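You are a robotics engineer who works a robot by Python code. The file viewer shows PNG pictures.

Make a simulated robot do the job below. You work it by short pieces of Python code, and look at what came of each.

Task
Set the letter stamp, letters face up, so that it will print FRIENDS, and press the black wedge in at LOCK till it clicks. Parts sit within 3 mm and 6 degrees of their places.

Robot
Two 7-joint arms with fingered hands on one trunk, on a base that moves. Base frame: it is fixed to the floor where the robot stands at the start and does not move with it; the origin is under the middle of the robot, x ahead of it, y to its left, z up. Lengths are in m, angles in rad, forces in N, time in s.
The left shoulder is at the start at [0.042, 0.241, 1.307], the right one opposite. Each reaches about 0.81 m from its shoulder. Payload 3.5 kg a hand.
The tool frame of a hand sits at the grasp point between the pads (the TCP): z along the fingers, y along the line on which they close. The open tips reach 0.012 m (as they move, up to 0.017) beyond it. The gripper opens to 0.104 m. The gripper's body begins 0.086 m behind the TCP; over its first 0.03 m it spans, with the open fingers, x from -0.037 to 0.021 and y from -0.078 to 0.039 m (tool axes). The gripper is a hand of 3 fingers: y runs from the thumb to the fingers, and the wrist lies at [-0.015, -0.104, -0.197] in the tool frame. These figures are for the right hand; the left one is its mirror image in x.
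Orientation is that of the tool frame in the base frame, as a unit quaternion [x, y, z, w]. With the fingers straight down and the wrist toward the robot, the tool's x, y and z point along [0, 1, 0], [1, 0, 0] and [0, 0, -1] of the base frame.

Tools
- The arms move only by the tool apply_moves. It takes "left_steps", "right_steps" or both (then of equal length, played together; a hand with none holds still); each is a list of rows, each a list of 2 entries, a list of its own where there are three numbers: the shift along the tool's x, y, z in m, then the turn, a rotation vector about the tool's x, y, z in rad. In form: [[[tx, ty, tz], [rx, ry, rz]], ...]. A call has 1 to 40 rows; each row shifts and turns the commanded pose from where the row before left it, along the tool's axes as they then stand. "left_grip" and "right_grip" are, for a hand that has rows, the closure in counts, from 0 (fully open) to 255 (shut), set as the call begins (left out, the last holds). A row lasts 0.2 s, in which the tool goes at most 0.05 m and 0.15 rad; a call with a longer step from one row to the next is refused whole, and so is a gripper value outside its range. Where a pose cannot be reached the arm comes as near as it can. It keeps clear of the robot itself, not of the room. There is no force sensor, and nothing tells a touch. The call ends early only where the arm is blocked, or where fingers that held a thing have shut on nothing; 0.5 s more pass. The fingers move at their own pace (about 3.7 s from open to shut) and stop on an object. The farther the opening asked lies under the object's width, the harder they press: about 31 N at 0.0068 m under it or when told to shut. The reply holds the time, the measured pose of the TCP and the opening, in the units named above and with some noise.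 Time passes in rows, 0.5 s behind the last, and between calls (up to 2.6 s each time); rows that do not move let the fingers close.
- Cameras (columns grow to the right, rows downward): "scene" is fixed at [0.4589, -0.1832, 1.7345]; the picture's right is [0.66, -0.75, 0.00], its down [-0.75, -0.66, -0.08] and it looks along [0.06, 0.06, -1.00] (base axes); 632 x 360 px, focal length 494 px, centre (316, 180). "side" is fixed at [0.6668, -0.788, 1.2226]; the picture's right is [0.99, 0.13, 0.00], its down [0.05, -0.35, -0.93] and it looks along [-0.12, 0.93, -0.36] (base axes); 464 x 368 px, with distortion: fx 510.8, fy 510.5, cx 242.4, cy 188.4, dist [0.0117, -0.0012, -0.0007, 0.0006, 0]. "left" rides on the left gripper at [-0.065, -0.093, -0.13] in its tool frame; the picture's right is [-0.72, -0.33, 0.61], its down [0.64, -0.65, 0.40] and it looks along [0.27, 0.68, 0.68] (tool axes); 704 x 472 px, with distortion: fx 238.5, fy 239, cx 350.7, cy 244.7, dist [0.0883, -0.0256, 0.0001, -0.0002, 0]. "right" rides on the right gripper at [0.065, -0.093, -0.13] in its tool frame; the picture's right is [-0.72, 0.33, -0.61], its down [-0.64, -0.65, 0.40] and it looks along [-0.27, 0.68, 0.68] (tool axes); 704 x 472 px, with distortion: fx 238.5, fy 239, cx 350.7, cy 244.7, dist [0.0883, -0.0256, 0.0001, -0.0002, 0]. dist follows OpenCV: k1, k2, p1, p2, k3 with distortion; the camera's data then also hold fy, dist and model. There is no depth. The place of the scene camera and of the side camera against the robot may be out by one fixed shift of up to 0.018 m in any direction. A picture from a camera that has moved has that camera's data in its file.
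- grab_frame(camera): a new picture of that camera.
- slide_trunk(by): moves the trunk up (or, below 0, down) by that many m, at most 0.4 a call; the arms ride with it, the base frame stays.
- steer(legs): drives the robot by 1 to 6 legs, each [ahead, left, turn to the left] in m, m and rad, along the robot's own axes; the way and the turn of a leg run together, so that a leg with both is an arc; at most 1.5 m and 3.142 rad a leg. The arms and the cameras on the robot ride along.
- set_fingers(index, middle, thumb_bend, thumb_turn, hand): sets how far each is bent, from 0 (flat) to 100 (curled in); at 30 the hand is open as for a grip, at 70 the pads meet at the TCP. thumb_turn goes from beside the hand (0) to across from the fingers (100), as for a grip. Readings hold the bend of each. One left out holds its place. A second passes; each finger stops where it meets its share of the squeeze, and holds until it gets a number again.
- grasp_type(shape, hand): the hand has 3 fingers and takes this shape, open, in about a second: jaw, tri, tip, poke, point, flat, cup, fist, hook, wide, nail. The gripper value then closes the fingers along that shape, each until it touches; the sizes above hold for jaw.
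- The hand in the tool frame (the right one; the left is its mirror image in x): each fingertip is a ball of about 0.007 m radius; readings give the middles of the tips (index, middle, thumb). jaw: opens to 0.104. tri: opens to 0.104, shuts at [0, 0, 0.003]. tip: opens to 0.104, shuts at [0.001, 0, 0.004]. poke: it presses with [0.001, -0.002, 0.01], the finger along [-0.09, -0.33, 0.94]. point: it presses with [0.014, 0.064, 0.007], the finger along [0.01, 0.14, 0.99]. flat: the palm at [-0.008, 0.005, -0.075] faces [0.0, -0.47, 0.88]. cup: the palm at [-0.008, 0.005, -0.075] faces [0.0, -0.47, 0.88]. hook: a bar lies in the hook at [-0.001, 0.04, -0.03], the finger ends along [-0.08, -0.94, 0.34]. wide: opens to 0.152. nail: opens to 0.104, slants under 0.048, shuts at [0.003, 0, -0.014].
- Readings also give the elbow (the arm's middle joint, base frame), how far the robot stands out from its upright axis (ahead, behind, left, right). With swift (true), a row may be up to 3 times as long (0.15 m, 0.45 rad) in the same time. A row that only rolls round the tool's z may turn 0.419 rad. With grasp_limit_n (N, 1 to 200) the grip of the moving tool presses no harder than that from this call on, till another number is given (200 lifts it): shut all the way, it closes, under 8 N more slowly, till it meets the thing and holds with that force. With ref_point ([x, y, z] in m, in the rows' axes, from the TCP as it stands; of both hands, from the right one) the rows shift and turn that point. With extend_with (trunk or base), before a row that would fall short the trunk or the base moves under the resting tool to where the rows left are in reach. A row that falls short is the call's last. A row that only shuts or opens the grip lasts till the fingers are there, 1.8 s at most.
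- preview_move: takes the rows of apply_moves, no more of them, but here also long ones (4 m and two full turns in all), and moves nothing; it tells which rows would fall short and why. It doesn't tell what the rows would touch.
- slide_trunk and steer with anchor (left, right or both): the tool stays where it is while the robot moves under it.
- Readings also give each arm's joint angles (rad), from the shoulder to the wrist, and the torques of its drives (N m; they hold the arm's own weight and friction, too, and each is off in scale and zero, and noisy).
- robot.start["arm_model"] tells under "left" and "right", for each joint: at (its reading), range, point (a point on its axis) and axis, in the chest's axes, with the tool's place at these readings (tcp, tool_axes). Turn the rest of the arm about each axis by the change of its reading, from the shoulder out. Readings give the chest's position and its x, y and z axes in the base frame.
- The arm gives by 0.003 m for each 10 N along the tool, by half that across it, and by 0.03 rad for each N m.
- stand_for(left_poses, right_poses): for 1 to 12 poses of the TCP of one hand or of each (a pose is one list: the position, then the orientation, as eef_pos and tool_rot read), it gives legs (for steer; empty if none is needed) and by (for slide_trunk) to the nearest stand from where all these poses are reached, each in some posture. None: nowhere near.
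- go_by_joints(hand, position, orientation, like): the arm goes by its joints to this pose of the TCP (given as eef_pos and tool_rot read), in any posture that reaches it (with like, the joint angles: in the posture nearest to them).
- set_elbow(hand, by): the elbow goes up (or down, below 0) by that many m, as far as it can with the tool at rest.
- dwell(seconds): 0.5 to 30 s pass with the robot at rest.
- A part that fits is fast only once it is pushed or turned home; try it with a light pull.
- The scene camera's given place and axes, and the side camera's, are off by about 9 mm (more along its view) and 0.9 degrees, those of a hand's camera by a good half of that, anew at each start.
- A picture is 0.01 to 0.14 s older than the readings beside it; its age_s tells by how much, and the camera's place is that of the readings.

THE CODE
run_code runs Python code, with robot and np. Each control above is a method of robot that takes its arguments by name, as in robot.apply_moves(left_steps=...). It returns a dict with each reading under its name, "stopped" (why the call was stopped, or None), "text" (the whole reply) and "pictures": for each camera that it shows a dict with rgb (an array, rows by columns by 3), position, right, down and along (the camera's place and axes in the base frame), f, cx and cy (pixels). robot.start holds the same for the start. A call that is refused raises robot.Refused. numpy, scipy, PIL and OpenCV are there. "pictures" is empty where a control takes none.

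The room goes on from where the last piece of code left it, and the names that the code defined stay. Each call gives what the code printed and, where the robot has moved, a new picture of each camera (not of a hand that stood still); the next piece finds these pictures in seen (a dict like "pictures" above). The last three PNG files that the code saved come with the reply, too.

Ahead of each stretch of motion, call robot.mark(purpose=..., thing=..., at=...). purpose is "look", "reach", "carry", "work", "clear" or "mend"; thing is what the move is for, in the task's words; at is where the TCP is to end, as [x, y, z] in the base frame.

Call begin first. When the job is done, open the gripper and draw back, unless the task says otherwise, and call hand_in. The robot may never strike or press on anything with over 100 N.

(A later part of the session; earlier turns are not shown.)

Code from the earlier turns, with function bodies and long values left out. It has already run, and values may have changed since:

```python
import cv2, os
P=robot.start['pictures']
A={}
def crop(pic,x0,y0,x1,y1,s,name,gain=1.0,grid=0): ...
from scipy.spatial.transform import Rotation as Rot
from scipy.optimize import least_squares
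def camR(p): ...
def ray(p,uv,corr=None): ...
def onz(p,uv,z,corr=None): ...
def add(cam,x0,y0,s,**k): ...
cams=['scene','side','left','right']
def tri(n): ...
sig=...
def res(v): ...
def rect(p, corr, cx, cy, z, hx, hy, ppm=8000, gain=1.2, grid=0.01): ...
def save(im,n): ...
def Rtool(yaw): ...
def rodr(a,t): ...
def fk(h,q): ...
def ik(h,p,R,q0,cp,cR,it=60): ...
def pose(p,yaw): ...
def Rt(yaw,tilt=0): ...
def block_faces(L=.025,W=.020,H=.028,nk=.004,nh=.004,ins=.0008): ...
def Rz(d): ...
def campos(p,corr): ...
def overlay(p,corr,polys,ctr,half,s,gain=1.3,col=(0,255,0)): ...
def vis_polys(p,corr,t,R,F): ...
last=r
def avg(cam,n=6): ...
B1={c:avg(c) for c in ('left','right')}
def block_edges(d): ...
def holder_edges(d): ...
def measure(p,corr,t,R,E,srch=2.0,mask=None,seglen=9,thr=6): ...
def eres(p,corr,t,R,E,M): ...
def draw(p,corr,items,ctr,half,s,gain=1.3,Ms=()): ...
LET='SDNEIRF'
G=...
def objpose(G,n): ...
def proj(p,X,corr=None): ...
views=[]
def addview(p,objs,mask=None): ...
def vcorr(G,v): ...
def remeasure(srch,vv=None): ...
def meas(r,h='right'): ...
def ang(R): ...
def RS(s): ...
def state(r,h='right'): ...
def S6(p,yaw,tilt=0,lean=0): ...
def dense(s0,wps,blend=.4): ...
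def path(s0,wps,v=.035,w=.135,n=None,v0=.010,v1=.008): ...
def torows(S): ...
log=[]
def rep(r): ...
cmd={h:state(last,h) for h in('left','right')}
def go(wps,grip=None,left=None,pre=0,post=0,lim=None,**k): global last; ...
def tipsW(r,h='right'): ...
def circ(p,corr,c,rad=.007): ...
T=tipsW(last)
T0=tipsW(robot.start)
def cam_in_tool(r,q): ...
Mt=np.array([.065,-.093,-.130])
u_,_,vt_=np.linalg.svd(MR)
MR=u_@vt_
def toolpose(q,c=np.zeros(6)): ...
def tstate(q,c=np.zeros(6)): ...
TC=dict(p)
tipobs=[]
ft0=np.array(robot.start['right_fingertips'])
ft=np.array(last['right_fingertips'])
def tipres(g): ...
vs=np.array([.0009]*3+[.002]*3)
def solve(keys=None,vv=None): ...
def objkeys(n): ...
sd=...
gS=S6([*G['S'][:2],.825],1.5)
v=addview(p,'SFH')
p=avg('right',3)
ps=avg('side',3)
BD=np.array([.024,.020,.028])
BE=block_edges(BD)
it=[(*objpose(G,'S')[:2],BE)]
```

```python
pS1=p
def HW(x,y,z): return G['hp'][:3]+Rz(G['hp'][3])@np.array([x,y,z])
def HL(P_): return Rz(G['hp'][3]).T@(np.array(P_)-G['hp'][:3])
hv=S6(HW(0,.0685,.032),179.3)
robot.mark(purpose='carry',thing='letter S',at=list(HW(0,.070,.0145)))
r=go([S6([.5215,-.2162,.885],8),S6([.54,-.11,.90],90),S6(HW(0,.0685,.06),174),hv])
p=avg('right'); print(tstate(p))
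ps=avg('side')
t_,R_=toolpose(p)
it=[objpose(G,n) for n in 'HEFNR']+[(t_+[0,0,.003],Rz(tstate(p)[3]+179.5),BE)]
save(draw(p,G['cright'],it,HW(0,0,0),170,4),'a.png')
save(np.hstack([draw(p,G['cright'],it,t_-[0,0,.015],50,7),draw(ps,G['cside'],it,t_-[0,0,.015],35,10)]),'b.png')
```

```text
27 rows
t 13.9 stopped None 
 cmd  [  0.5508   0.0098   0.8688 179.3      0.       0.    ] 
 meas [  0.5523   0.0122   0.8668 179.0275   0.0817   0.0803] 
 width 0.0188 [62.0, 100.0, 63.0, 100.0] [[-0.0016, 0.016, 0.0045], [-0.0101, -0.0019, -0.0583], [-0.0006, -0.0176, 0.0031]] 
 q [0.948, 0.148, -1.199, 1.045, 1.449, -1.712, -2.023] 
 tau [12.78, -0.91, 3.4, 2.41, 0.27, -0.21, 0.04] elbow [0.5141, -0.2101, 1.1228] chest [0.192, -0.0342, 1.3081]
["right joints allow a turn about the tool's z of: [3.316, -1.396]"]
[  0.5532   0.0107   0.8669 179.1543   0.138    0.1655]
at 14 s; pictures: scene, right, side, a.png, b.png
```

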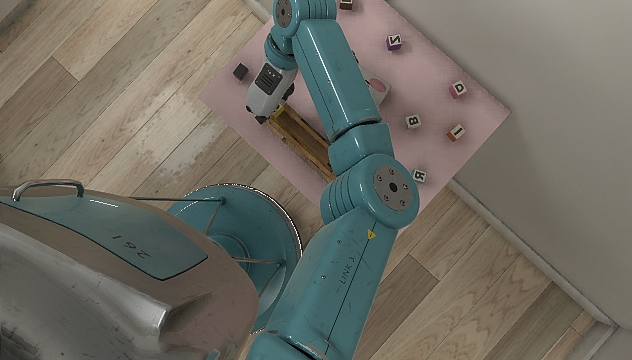

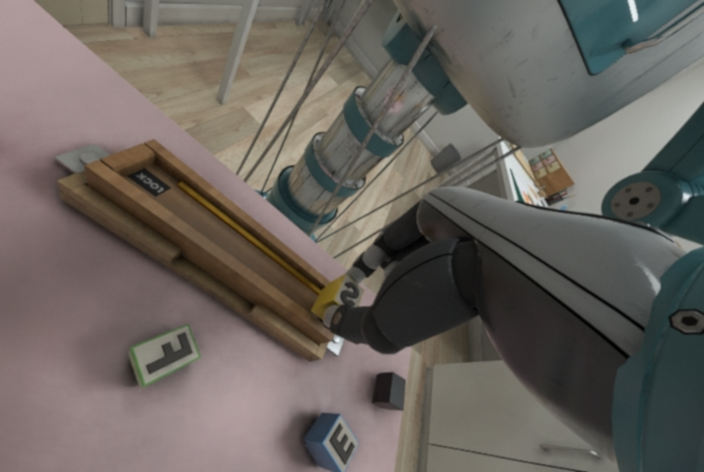

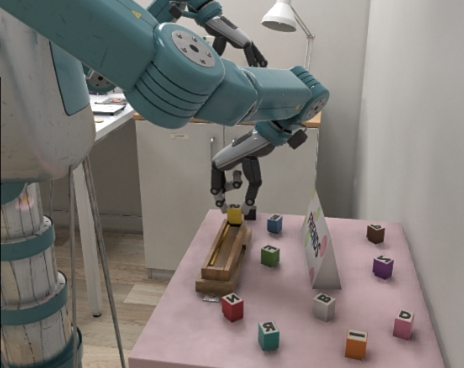

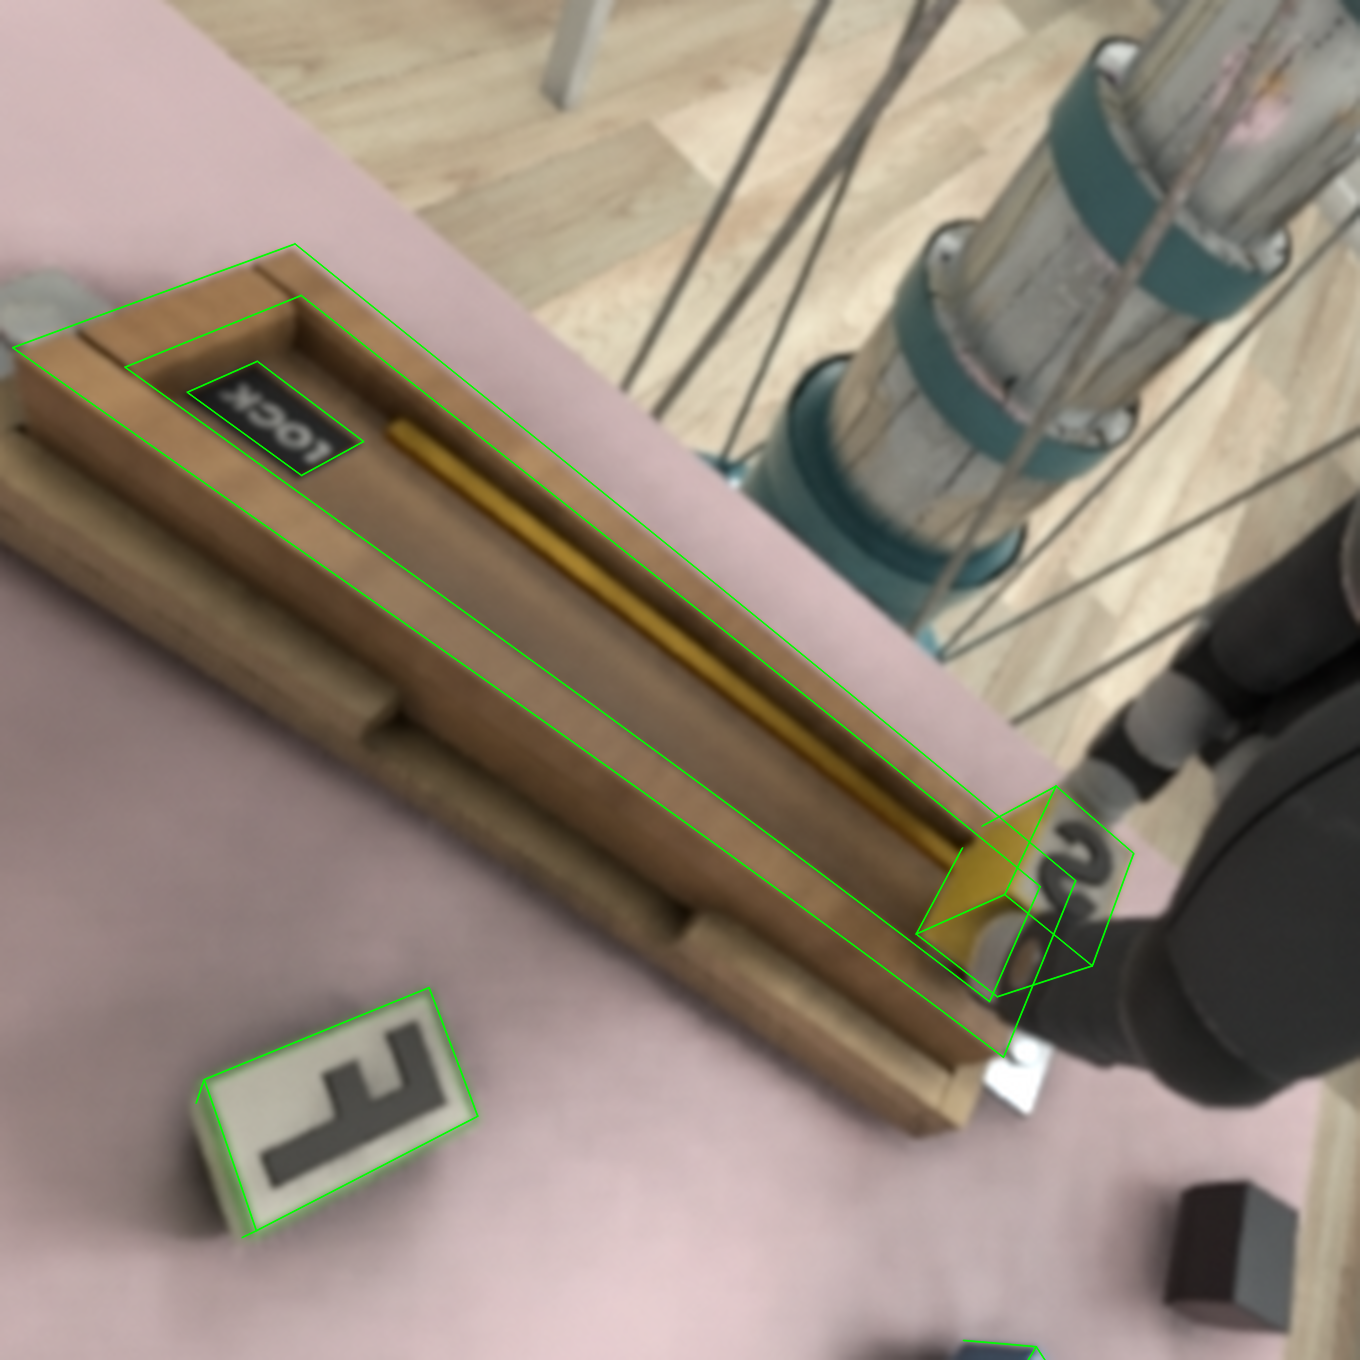

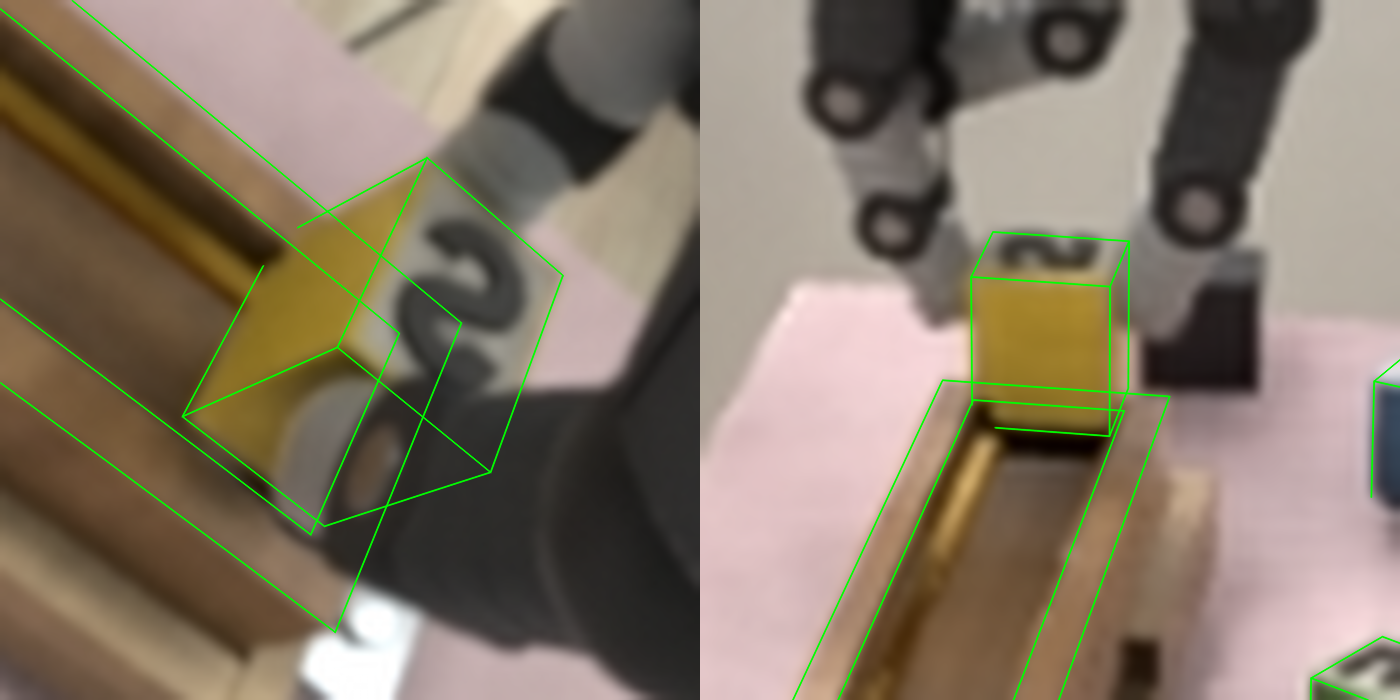

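```python
def block_edges(d):
    L,W,H,Ll,Wl=d; a,b=L/2,W/2; al,bl=Ll/2,Wl/2; nk=nh=.004; E=[]
    def e(p,q,n1,n2): E.append((np.array(p,float),np.array(q,float),np.array(n1,float),np.array(n2,float)))
    up=[0,0,1];dn=[0,0,-1]
    for s in(1,-1):
        e([s*al,-bl,0],[s*al,bl,0],up,up); e([-al,s*bl,0],[al,s*bl,0],up,up)
        e([a,s*b,0],[a,s*b,-H],[1,0,0],[0,s,0]); e([-a,s*b,0],[-a,s*b,-H+nh],[-1,0,0],[0,s,0])
        e([-a+nk,s*b,-H],[a,s*b,-H],dn,[0,s,0])
    e([a,-b,-H],[a,b,-H],dn,[1,0,0])
    return E
G['bd']=np.array([.0238,.0198,.028,.0225,.0185])
HM=np.zeros((472,704),np.uint8)
cv2.fillPoly(HM,[np.array([(319,320),(323,308),(333,303),(345,304),(370,304),(372,272),(420,200),(430,180),(704,230),(704,472),(600,472),(480,335),(385,360),(328,340)],np.int32)],1)
def inm(M,uv): 
    k=np.clip(uv.astype(int),0,[M.shape[1]-1,M.shape[0]-1]); return M[k[:,1],k[:,0]].any()
def boxmask(q,corr,boxes,base=None,dil=3):
    M=np.zeros(q['rgb'].shape[:2],np.uint8)
    for t,R,(L,W,H) in boxes:
        c=np.array([[x*L/2,y*W/2,-z*H] for x in(-1,1) for y in(-1,1) for z in(0,1)])@R.T+t
        cv2.fillConvexPoly(M,cv2.convexHull(np.clip(proj(q,c,corr),-2000,2000).astype(np.int32)),1)
    M=cv2.dilate(M,np.ones((2*dil+1,2*dil+1),np.uint8))
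    return M if base is None else M|base
HM2=HM.copy(); cv2.fillPoly(HM2,[np.array([(306,312),(320,286),(343,272),(352,256),(385,222),(425,195),(400,300),(325,330)],np.int32)],1)
v=addview(p,'HEF',mask=lambda uv,P_:inm(HM2,uv))
for sr in(2,1.2):
    remeasure(sr,[v]); remeasure(1.2,views[:-1]); e,sd=solve(); print(e)
for k in G: print(k,G[k],sd[k])
print(tstate(p,G[v['id']]))
def fitobj(t0,R0,E,vws,srs=(3,2,1.2),sp=(.002,.002,.002,.06,.06,.06)):
    x=np.zeros(6)
    def po(x): return t0+x[:3],Rot.from_rotvec(x[3:]).as_matrix()@R0
    for sr in srs:
        Ms=[measure(q,c,*po(x),E,srch=sr*(1 if q['cam']=='right' else .7),mask=m,seglen=6,thr=4) for q,c,m in vws]
        def f(x):
            r=np.concatenate([eres(q,c,*po(x),E,M) for (q,c,m),M in zip(vws,Ms)])/.25
            return np.r_[np.sign(r)*np.sqrt(2*np.log1p(r*r/2)),x/sp]
        s=least_squares(f,x,x_scale=np.array(sp)); x=s.x
    sd=np.sqrt(np.diag(np.linalg.pinv(s.jac.T@s.jac)))
    return *po(x),Ms,sd
def tell(n,t,R,sd=None,H=.028):
    print(n,'top',(HL(t)*1e3).round(1),'bottom',(HL(t+R@[0,0,-H])*1e3).round(1),'rot',Rot.from_matrix(Rz(G['hp'][3]).T@R).as_rotvec(degrees=True).round(1),'' if sd is None else ('sd',(sd[:3]*1e3).round(2),np.degrees(sd[3:]).round(1)))
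BE=block_edges(G['bd'])
t_,R_=toolpose(p,G[v['id']])
vws=[(p,vcorr(G,v),lambda uv,P_:inm(HM,uv)),(ps,G['cside'],None)]
tb,Rb,Ms,sdb=fitobj(t_+[0,0,.003],Rz(tstate(p)[3]+179.5),BE,vws); tell('S',tb,Rb,sdb)
tell('hand only',*fitobj(t_+[0,0,.003],Rz(tstate(p)[3]+179.5),BE,vws[:1])[:2])
it=[objpose(G,'H'),(tb,Rb,BE)]
save(np.hstack([draw(p,vcorr(G,v),it,t_-[0,0,.015],35,10,1.6,Ms[0]),draw(ps,G['cside'],it,t_-[0,0,.015],25,14,1.3,Ms[1])]),'b.png')
```

```text
0.5959597453794521
0.5860749384626444
bd [0.0232 0.0195 0.027  0.0222 0.0183] [0.0001 0.0001 0.0002 0.0001 0.0001]
hd [ 0.027   0.1615  0.0409  0.1765  0.0107 -0.0712  0.0114  0.0176] [0.0001 0.0004 0.0001 0.0004 0.0001 0.0002 0.0001 0.0002]
hp [ 0.5492 -0.0584  0.8365 -1.1841] [0.0005 0.0005 0.0007 0.1424]
bz [0.8271] [0.0007]
S [  0.5211  -0.2159 180.9733] [0.0005 0.0005 0.5959]
D [   0.8075   -0.2099 -111.1492] [0.001  0.0008 1.6348]
N [  0.5828  -0.205  -45.5602] [0.0005 0.0005 1.1572]
E [ 0.6182  0.0682 69.355 ] [0.0007 0.0007 0.6649]
I [  0.744   -0.2604 170.297 ] [0.0008 0.0007 1.2738]
R [  0.6367  -0.2602 113.5459] [0.0006 0.0006 1.0974]
F [  0.6206  -0.0536 147.5231] [0.0006 0.0005 0.3507]
cscene [ 0.001  -0.0007  0.0168 -0.0027 -0.0136  0.0024] [0.0038 0.0049 0.0023 0.0055 0.0042 0.0026]
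cside [ 0.0091  0.0055  0.0014 -0.0037 -0.003  -0.0054] [0.0018 0.0011 0.002  0.0014 0.0024 0.0016]
cleft [-0.0039 -0.0008  0.0004  0.0019 -0.0033  0.0046] [0.0012 0.001  0.0012 0.0024 0.0025 0.0023]
cright [-0.0013 -0.0013  0.0012  0.0068  0.0076 -0.0011] [0.0005 0.0005 0.0006 0.0019 0.0017 0.0018]
v2 [-0.0005 -0.0004  0.0002  0.0004 -0.0006  0.0016] [0.0007 0.0007 0.0007 0.0016 0.0017 0.0015]
v3 [ 0.0003  0.0005 -0.     -0.0004 -0.0001 -0.0005] [0.0006 0.0006 0.0006 0.0013 0.0013 0.0011]
v4 [ 0.0001  0.0003 -0.0002 -0.0002  0.0002 -0.0011] [0.0007 0.0007 0.0007 0.0016 0.0017 0.0015]
v5 [-0.      0.0001  0.0003  0.0005  0.0015  0.0015] [0.0006 0.0007 0.0005 0.0014 0.0014 0.0012]
v6 [-0.      0.0005 -0.0013  0.001  -0.0004 -0.0011] [0.0005 0.0006 0.0005 0.0014 0.0013 0.0011]
v7 [-0.0011 -0.0003  0.0001 -0.0007 -0.0006 -0.0009] [0.0005 0.0005 0.0005 0.0014 0.0013 0.001 ]
v8 [ 0.0004 -0.0003  0.0009 -0.0004 -0.0013  0.0001] [0.0005 0.0005 0.0005 0.0015 0.0015 0.0011]
v9 [ 0.0002 -0.0002 -0.0003  0.0004  0.0014  0.0006] [0.0006 0.0007 0.0006 0.0015 0.0016 0.0012]
[  0.5532   0.0107   0.8674 179.1106   0.1584   0.0893]
S top [ 3.9 68.2 36.2] bottom [ 4.5 68.3  8.2] rot [ 0.2 -1.2 -0.6] ('sd', array([0.51, 0.29, 0.56]), array([0.6, 1.3, 0.6]))
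hand only top [ 4.4 67.8 37.4] bottom [ 5.1 67.9  9.4] rot [ 0.2 -1.4 -0.7]
at 14 s; pictures: b.png
```

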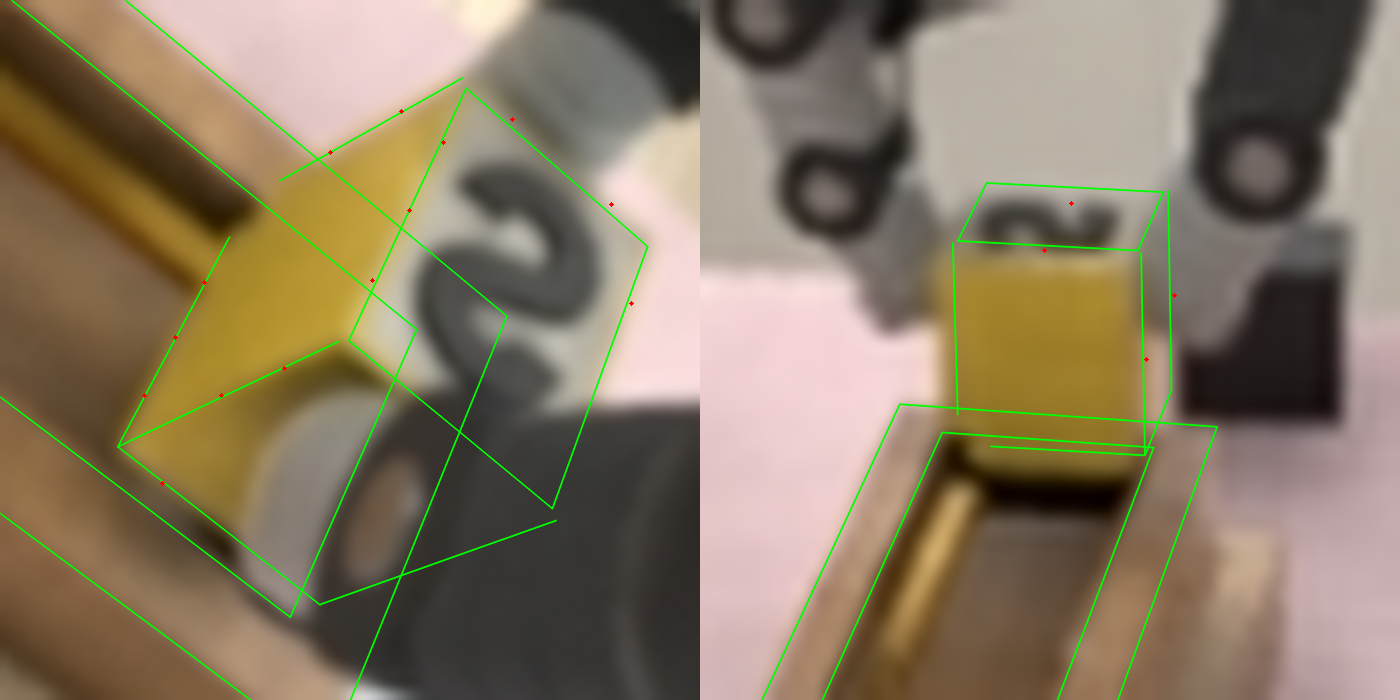

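```python
BE=block_edges([.0239,.0199,.0278,.0228,.0188])
def fitobj(t0,R0,E,vws,srs=(2.5,1.6,1.0),sp=(.0012,.0012,.0005,.05,.05,.05)):
    x=np.zeros(6)
    def po(x): return t0+x[:3],Rot.from_rotvec(x[3:]).as_matrix()@R0
    for sr in srs:
        Ms=[measure(q,c,*po(x),E,srch=sr*(1 if q['cam']=='right' else .8),mask=m,seglen=5,thr=4) for q,c,m in vws]
        def f(x):
            r=np.concatenate([eres(q,c,*po(x),E,M) for (q,c,m),M in zip(vws,Ms)])/.25
            return np.r_[np.sign(r)*np.sqrt(2*np.log1p(r*r/2)),x/sp]
        s=least_squares(f,x,x_scale=np.array(sp)); x=s.x
    sd=np.sqrt(np.diag(np.linalg.pinv(s.jac.T@s.jac)))
    return *po(x),Ms,sd
tb,Rb,Ms,sdb=fitobj(t_+[0,0,.0027],Rz(tstate(p)[3]+179.5),BE,vws); tell('S',tb,Rb,sdb); print(HL(t_))
it=[objpose(G,'H'),(tb,Rb,BE)]
save(np.hstack([draw(p,vcorr(G,v),it,t_-[0,0,.015],35,10,1.6,Ms[0]),draw(ps,G['cside'],it,t_-[0,0,.015],25,14,1.3,Ms[1])]),'b.png')
```

```text
S top [ 2.1 69.5 34. ] bottom [ 2.5 69.6  6. ] rot [ 0.2 -0.9 -0.7] ('sd', array([0.36, 0.19, 0.32]), array([0.5, 1.1, 0.5]))
[0.0026 0.0692 0.0309]
at 14 s; pictures: b.png
```

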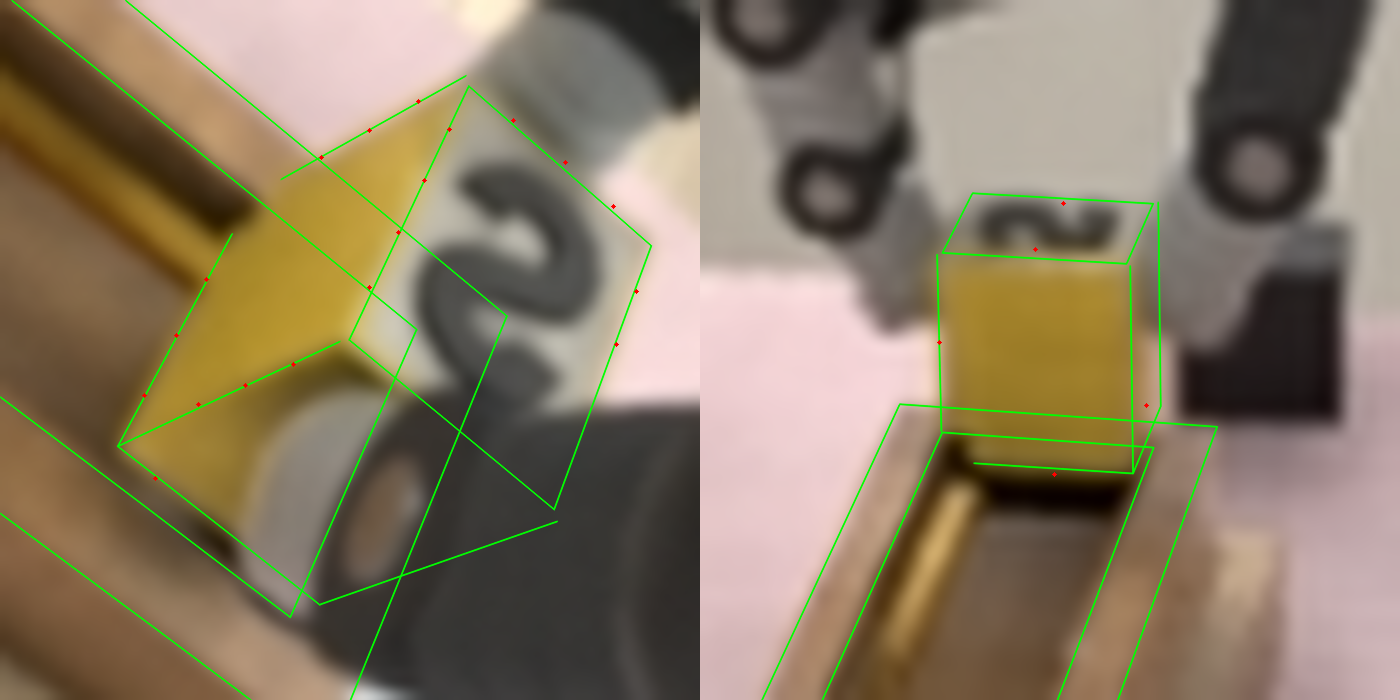

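```python
held={}
def setheld(n,tb,Rb,t_,R_):
    held.update(n=n,t=R_.T@(tb-t_),R=R_.T@Rb); cmd['right']=np.r_[t_,ang(R_)]
def toolfor(x,y,zb,H=.028,fix=(0,0,1)):
    # tool state that puts the held block's lower part at holder-local x,y (mm) with its bottom zb over the rim
    R0=RS(cmd['right']); Rb=R0@held['R']; RH=Rz(G['hp'][3])
    e=Rot.from_matrix(RH.T@Rb).as_rotvec()*np.array(fix)
    R1=RH@Rot.from_rotvec(-e).as_matrix()@RH.T@R0
    ref=R1@(held['t']+held['R']@[0,0,-H+.005])
    return np.r_[HW(x/1e3,y/1e3,zb/1e3+.005)-ref,ang(R1)]
placed={}
def look(show=True,others='',E=None,H=.028,dims=(.024,.02,.028),side=True,**k):
    global p,ps,v,tb,Rb
    E=E or BE
    p=avg('right',4); ps=avg('side',4)
    t_,R_=toolpose(p)
    bx=[(t,R,(.024,.02,.028)) for t,R in placed.values()]
    M=boxmask(p,G['cright'],bx+[(t_+R_@held['t'],R_@held['R'],dims)],HM2)
    v=dict(p=p,objs='H'+others,mask=lambda uv,P_,M=M:inm(M,uv),id='vx'); G['vx']=np.zeros(6)
    for sr in(2.5,1.2): remeasure(sr,[v]); solve(['vx'],[v])
    c=G.pop('vx'); v['c']=c; t_,R_=toolpose(p,c); print('tool',np.r_[t_,ang(R_)],'raw',tstate(p)[:3])
    vws=[(p,G['cright']+c,lambda uv,P_:inm(HM,uv) or P_[:,2].min()<G['hp'][2]+.001),(ps,G['cside'],lambda uv,P_:False)][:2 if side else 1]
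    tb,Rb,Ms,sdb=fitobj(t_+R_@held['t'],R_@held['R'],E,vws,**k); tell('pred',t_+R_@held['t'],R_@held['R'],H=H); tell(held['n'],tb,Rb,sdb,H=H)
    it=[objpose(G,'H'),(tb,Rb,E)]+[(t,R,BE[:2]+BE[5:7]) for t,R in placed.values()]
    save(np.hstack([draw(p,G['cright']+c,it,t_-[0,0,.015],44,8,1.6,Ms[0]),draw(ps,G['cside'],it[:2],t_-[0,0,.015],32,11,1.3,Ms[-1] if side else ())]),'b.png')
    return tb,Rb,t_,R_
setheld('S',tb,Rb,t_,R_)
r=go([toolfor(-.3,69,3),toolfor(-.3,69,-2)],v=.004,v0=.004,v1=.004)
L_=look(others='EF')
```

```text
3 rows
t 15.0 stopped None 
 cmd  [  0.5504   0.0102   0.8595 179.8515   0.1584   0.0893] 
 meas [  0.5495   0.0106   0.8592 180.162    0.0809   0.0812] 
 width 0.0188 [62.0, 100.0, 63.0, 100.0] [[-0.0016, 0.016, 0.0045], [-0.0101, -0.0019, -0.0583], [-0.0006, -0.0176, 0.0031]] 
 q [0.937, 0.141, -1.21, 1.03, 1.438, -1.705, -2.049] 
 tau [13.33, -1.14, 3.48, 2.93, 0.34, -0.27, 0.11] elbow [0.5113, -0.2067, 1.1191] chest [0.192, -0.0342, 1.3081]
["right joints allow a turn about the tool's z of: [3.142, -1.396]"]
tool [  0.5502   0.0093   0.8589 180.1447   0.114    0.1432] raw [0.5504 0.0103 0.8591]
pred top [-0.9 68.  25.4] bottom [-0.4 68.1 -2.6] rot [ 0.2 -0.9  0.3] 
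S top [-0.9 67.9 25.4] bottom [-1.2 69.  -2.6] rot [2.3 0.7 0.5] ('sd', array([0.37, 0.17, 0.28]), array([0.7, 1.5, 0.5]))
at 15 s; pictures: scene, right, side, b.png
```

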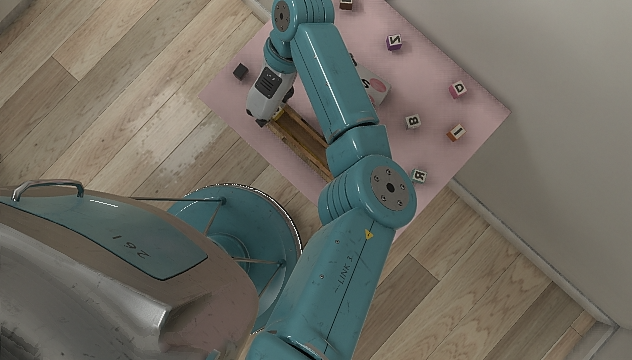

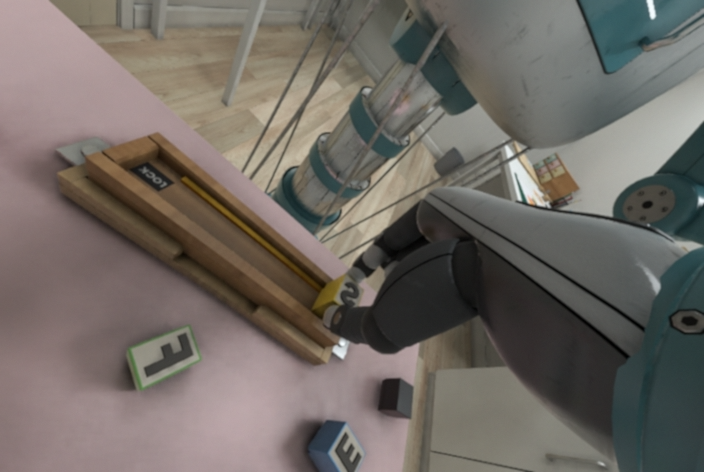

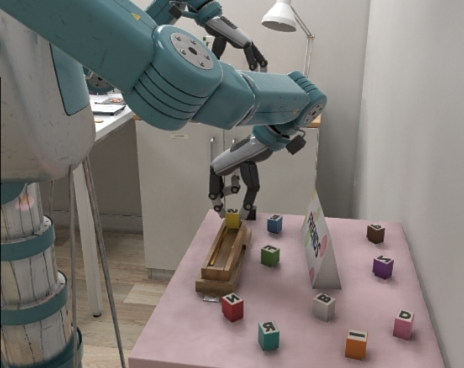

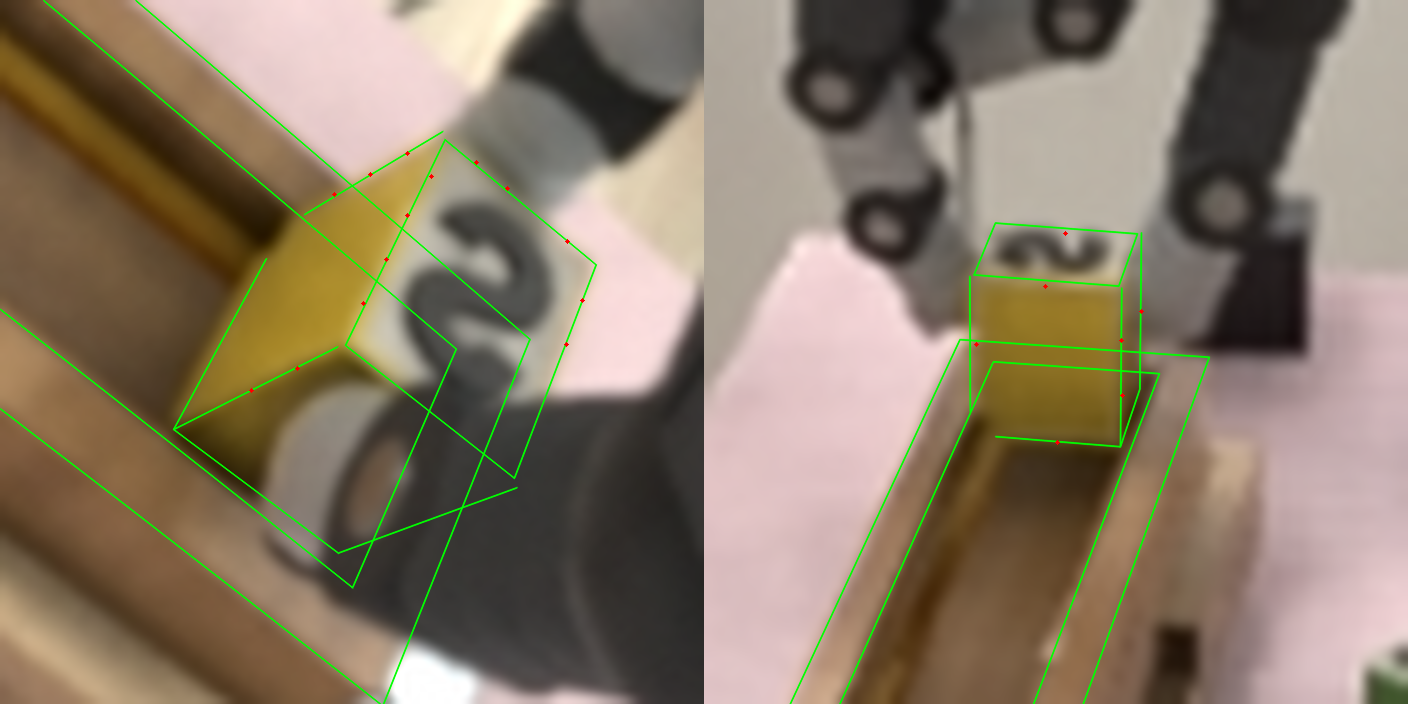

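```python
cmd['right']=np.r_[L_[2],ang(L_[3])]
r=go([toolfor(.1,68.6,-4.5),toolfor(.1,69.9,-10.4)],v=.003,v0=.003,v1=.003)
L_=look(others='EF')
```

```text
3 rows
t 16.1 stopped None 
 cmd  [  0.5508   0.0111   0.8511 179.8512   0.114    0.1432] 
 meas [  0.5498   0.0107   0.8505 179.5137   0.0814   0.0807] 
 width 0.0188 [62.0, 100.0, 63.0, 100.0] [[-0.0016, 0.016, 0.0045], [-0.0101, -0.0019, -0.0583], [-0.0006, -0.0176, 0.0031]] 
 q [0.93, 0.129, -1.211, 0.997, 1.429, -1.688, -2.065] 
 tau [12.78, -1.86, 3.12, 2.28, 0.27, -0.28, 0.04] elbow [0.511, -0.2052, 1.1193] chest [0.192, -0.0342, 1.3082]
["right joints allow a turn about the tool's z of: [3.142, -1.396]"]
tool [  0.5502   0.0105   0.8508 179.6014   0.0974   0.1942] raw [0.5492 0.0109 0.8514]
pred top [-0.9 69.2 17.3] bottom [ -0.4  69.3 -10.7] rot [ 0.2 -1.  -0.2] 
S top [-1.1 69.2 17.1] bottom [ -1.7  70.4 -10.9] rot [2.5 1.2 0.1] ('sd', array([0.42, 0.18, 0.31]), array([0.9, 1.9, 0.6]))
at 16 s; pictures: scene, right, side, b.png
```

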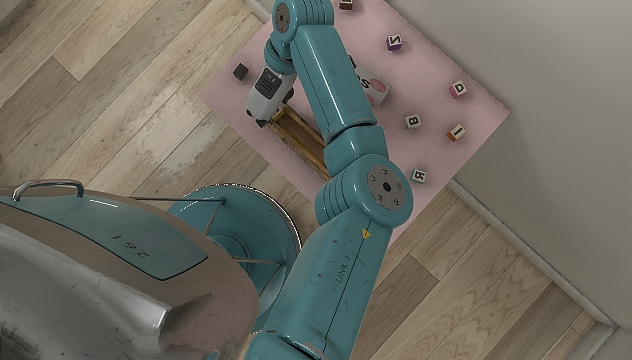

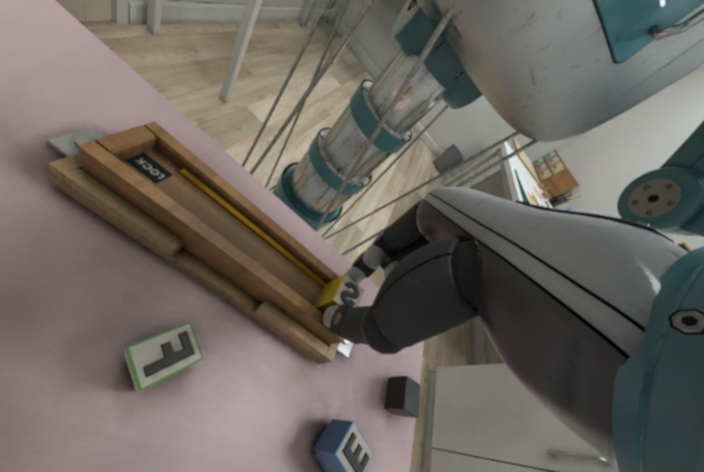

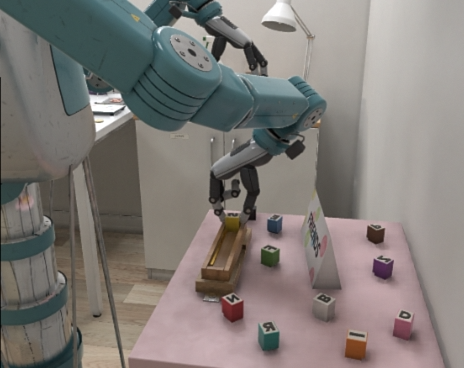

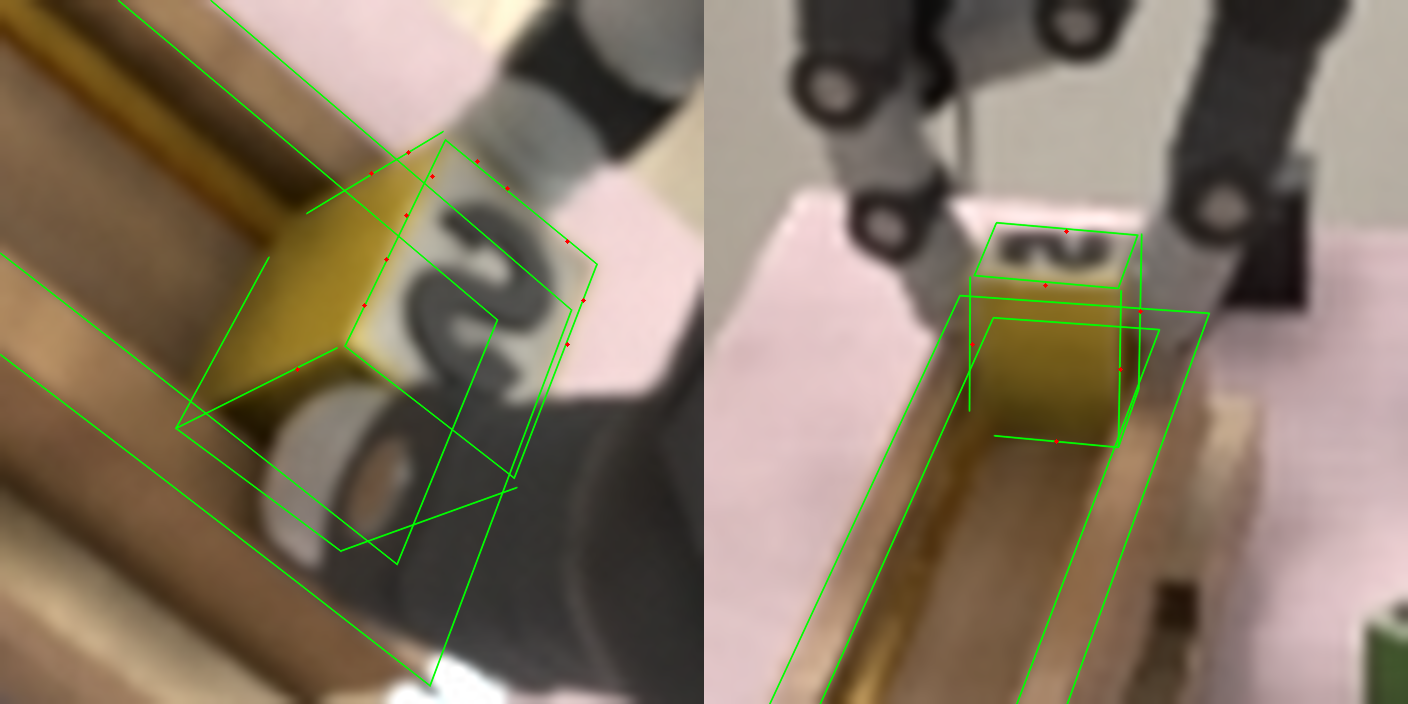

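```python
pl=avg('left'); vl=addview(pl,'EFH')
for sr in(2.5,1.2): remeasure(sr,[vl]); solve([vl['id']],[vl])
wv=[(p,G['cright']+v['c']),(views[9]['p'],vcorr(G,views[9])),(A['right'],vcorr(G,views[3])),(B1['left'],vcorr(G,views[4])),(pl,vcorr(G,vl)),(A['left'],vcorr(G,views[2])),(A['scene'],G['cscene']),(A['side'],G['cside'])]
Wc=np.array([.566,.115,.812])
ims=[overlay(q,c,[],Wc,h,360//(2*h),1.7) for (q,c),h in zip(wv,(30,30,20,20,20,15,15,15))]
save(np.vstack([np.hstack(ims[:4]),np.hstack(ims[4:])]),'a.png')
```

```text
at 16 s; pictures: a.png
```

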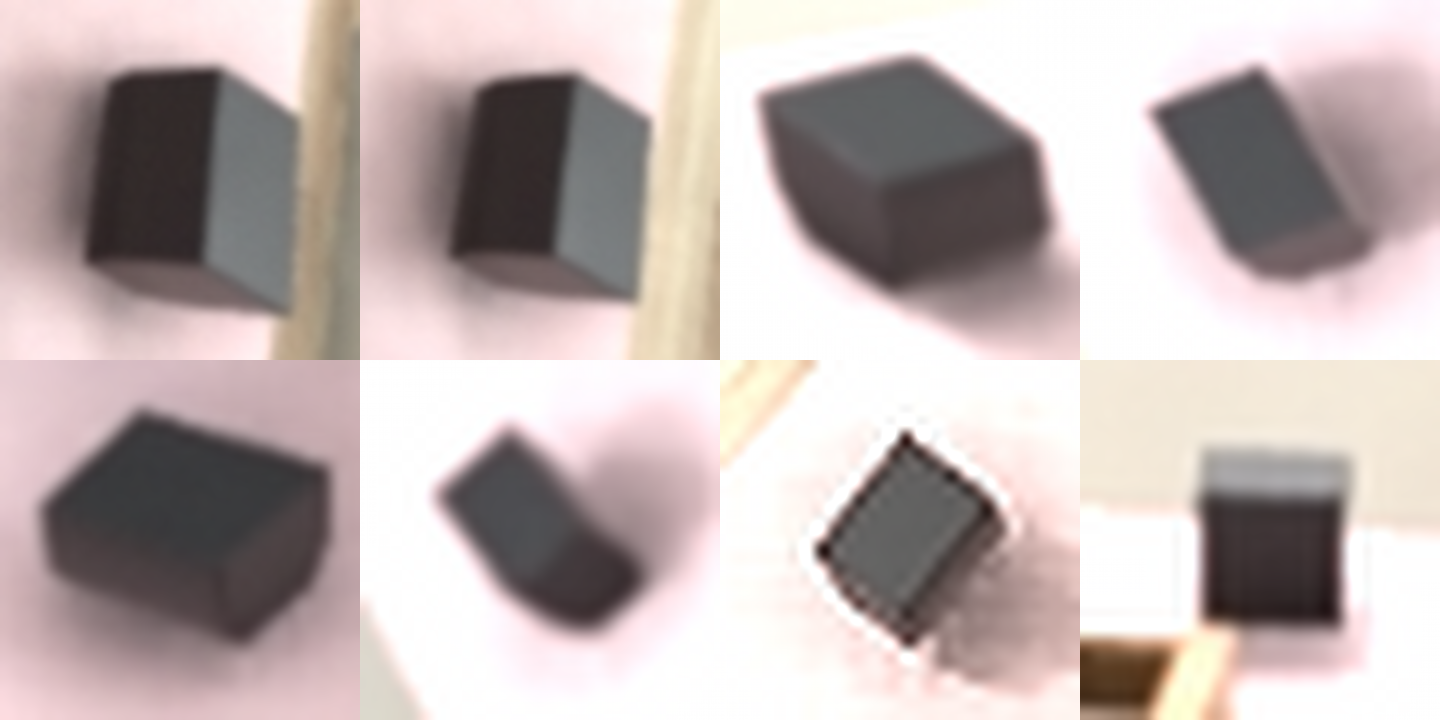

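```python
def wedge_edges(d):
    L,W,H,th,Wb=d; a,b,bb=L/2,W/2,Wb/2; E=[]
    def e(p,q,n1,n2): E.append((np.array(p,float),np.array(q,float),np.array(n1,float),np.array(n2,float)))
    up=[0,0,1];dn=[0,0,-1]
    for s in(1,-1):
        e([s*a,-b,0],[s*a,b,0],up,[s,0,0]); e([-a,s*b,0],[a,s*b,0],up,[0,s,0])
        e([s*a,-bb,-H],[s*a,bb,-H],dn,[s,0,0]); e([-a,s*bb,-H],[a,s*bb,-H],dn,[0,s*.95,-.3])
        for u in(1,-1):
            e([u*a,s*b,0],[u*a,s*b,-H+th],[u,0,0],[0,s,0]); e([u*a,s*b,-H+th],[u*a,s*bb,-H],[u,0,0],[0,s*.95,-.3])
    return E
xw=np.array([.566,.1153,.8245,3,.024,.0175,.025,.009,.012])
for sr in(3,2,1.5,1):
    Ms=[measure(q,c,xw[:3],Rz(xw[3]),wedge_edges(xw[4:9]),srch=sr,seglen=6) for q,c in wv]
    def f(x):
        r=np.concatenate([eres(q,c+np.r_[x[9+2*i:11+2*i],0,0,0,0],x[:3],Rz(x[3]),wedge_edges(x[4:9]),M) for i,((q,c),M) in enumerate(zip(wv,Ms))])/.3
        return np.r_[np.sign(r)*np.sqrt(2*np.log1p(r*r/2)),x[9:]/.0005,(x[7]-.009)/.003]
    s=least_squares(f,np.r_[xw,np.zeros(16)],x_scale='jac'); xw=s.x[:9]; print(xw)
ims=[draw(q,c+np.r_[s.x[9+2*i:11+2*i],0,0,0,0],[(xw[:3],Rz(xw[3]),wedge_edges(xw[4:]))],Wc,h,360//(2*h),1.3,M) for i,((q,c),h,M) in enumerate(zip(wv,(30,30,20,20,20,15,15,15),Ms))]
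save(np.vstack([np.hstack(ims[:4]),np.hstack(ims[4:])]),'a.png')
# end of the rail
print(HL(onz(views[9]['p'],proj(views[9]['p'],HW(0,0,0),G['cright'])[0].astype(int)-170+np.array([394,424])/4,G['hp'][2]-.0075,vcorr(G,views[9]))))
```

```text
[0.5667 0.1145 0.8249 4.1308 0.0234 0.017  0.0243 0.0091 0.012 ]
[0.5667 0.1145 0.825  4.2359 0.0234 0.017  0.0244 0.0089 0.0118]
[0.5667 0.1145 0.825  4.2338 0.0234 0.017  0.0244 0.0089 0.0118]
[0.5667 0.1145 0.825  4.2298 0.0233 0.0171 0.0245 0.0089 0.0118]
[-0.0107 -0.0617 -0.0075]
at 16 s; pictures: a.png
```

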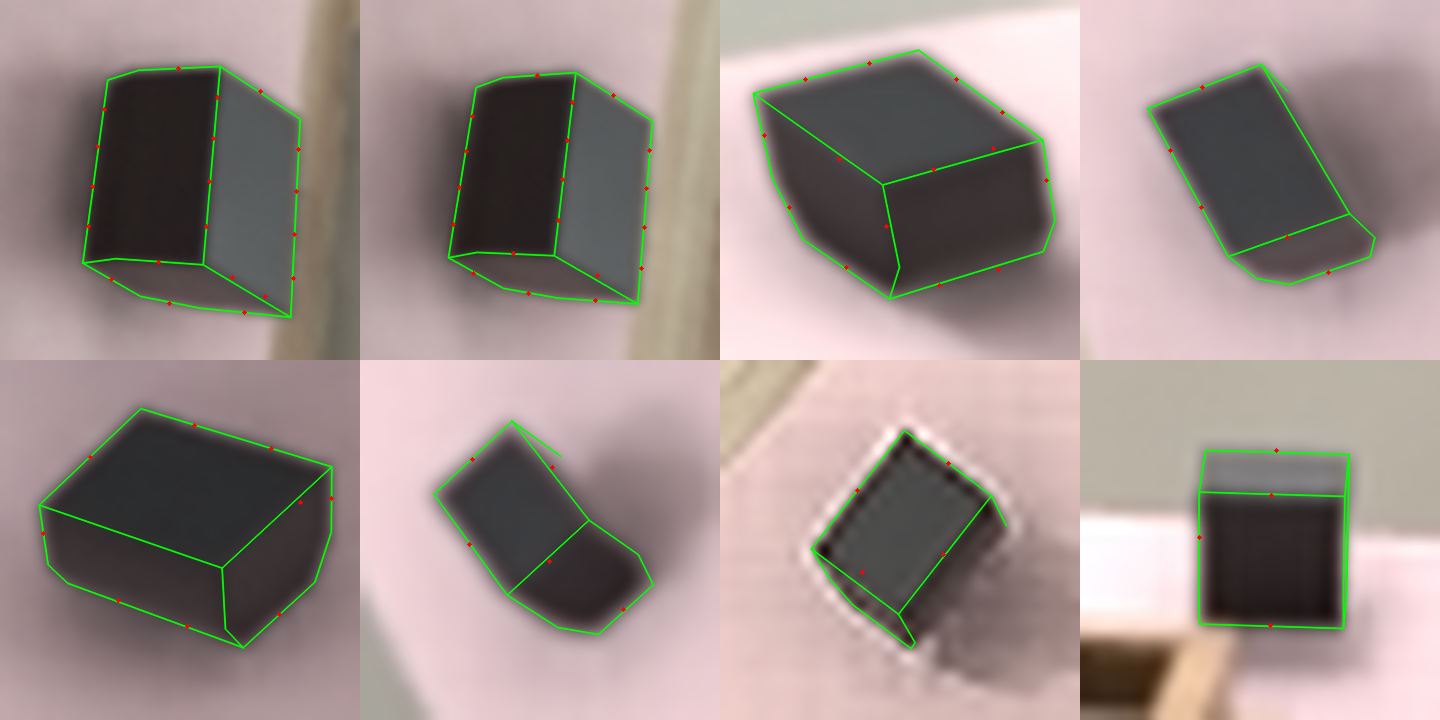

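```python
WD=np.array([.0235,.017,.0248,.009,.012]); WE=wedge_edges(WD)
YS={n:70.2-20.25*i for i,n in enumerate(LET)}
cmd['right']=np.r_[L_[2],ang(L_[3])]
def release(n):
    robot.mark(purpose='clear',thing='letter '+n,at=[float(x) for x in cmd['right'][:3]+[0,0,.04]])
    return go([],grip=150,post=1)
r=release('S')
placed['S']=(HW(-.0006,.0692,.0175),Rz(G['hp'][3]))
assert r['right_width']>.033
robot.mark(purpose='reach',thing='letter D',at=[*map(float,G['D'][:2]),.8245])
c0=cmd['right'].copy()
r=go([c0+[0,0,.06,-3,0,0],S6([.66,-.2,.92],110,6),S6([*G['D'][:2],.885],71,10),S6([*G['D'][:2],.852],69,10)])
def lookpick(n,others='',E=None,t0=None,R0=None):
    global p,ps
    E=E or BE
    p=avg('right',4); ps=avg('side',4)
    if t0 is None: t0,R0=objpose(G,n)[:2]
    M=HM.copy()*0; cv2.fillPoly(M,[np.array([(312,340),(316,324),(330,317),(365,317),(372,285),(346,276),(347,258),(420,200),(430,180),(704,230),(704,472),(600,472),(480,335),(390,374),(335,364)],np.int32)],1)
    t_,R_=toolpose(p); print('tool raw',tstate(p))
    tb,Rb,Ms,sdb=fitobj(t0,R0,E,[(p,G['cright'],lambda uv,P_:inm(M,uv))],srs=(3,2,1.2),sp=(.0015,.0015,.0004,.003,.003,.05))
    th=np.degrees(np.arctan2(Rb[1,0],Rb[0,0])); print(n,'seen at',tb,th,'expected',t0,np.degrees(np.arctan2(R0[1,0],R0[0,0])),'sd',sdb)
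    save(np.hstack([draw(p,G['cright'],[(tb,Rb,E)],tb,44,8,1.5,Ms[0]),draw(ps,G['cside'],[(tb,Rb,E)],tb,44,8,1.3)]),'b.png')
    cmd['right']=tstate(p); return tb,Rb,th
K=lookpick('D')
```

```text
1 rows
t 17.5 stopped None 
 cmd  [  0.5502   0.0105   0.8508 179.6014   0.0974   0.1942] 
 meas [  0.5497   0.0107   0.8504 179.5137   0.0814   0.0807] 
 width 0.0422 [53.0, 93.0, 54.0, 100.0] [[-0.0001, 0.0278, 0.0041], [-0.0097, -0.0051, -0.0481], [0.0002, -0.0304, 0.0031]] 
 q [0.93, 0.129, -1.211, 0.997, 1.429, -1.688, -2.065] 
 tau [13.41, -1.57, 3.3, 2.64, 0.33, -0.31, 0.06] elbow [0.511, -0.2052, 1.1193] chest [0.192, -0.0342, 1.3081]
["right joints allow a turn about the tool's z of: [3.142, -1.396]"]
19 rows
t 21.7 stopped None 
 cmd  [ 0.8075 -0.2099  0.852  69.     10.      0.    ] 
 meas [ 0.8054 -0.2087  0.854  69.0474  9.8498  0.2783] 
 width 0.0424 [53.0, 93.0, 54.0, 100.0] [[-0.0001, 0.0278, 0.0041], [-0.0087, -0.0044, -0.0467], [0.0002, -0.0304, 0.0031]] 
 q [0.74, 0.663, -0.714, 0.974, 1.398, -0.853, -1.124] 
 tau [12.52, 5.19, 3.79, 3.12, 0.19, 0.42, 0.08] elbow [0.4938, -0.3742, 1.1285] chest [0.1919, -0.0342, 1.3082]
["right joints allow a turn about the tool's z of: [2.793, -0.349]"]
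tool raw [ 0.8059 -0.2115  0.8533 69.0489  9.946   0.4601]
D seen at [ 0.8085 -0.2099  0.8272] -111.07080447692086 expected [ 0.8075 -0.2099  0.8271] -111.14920071898531 sd [0.0003 0.0002 0.0004 0.0029 0.0029 0.0091]
at 22 s; pictures: scene, right, side, b.png
```

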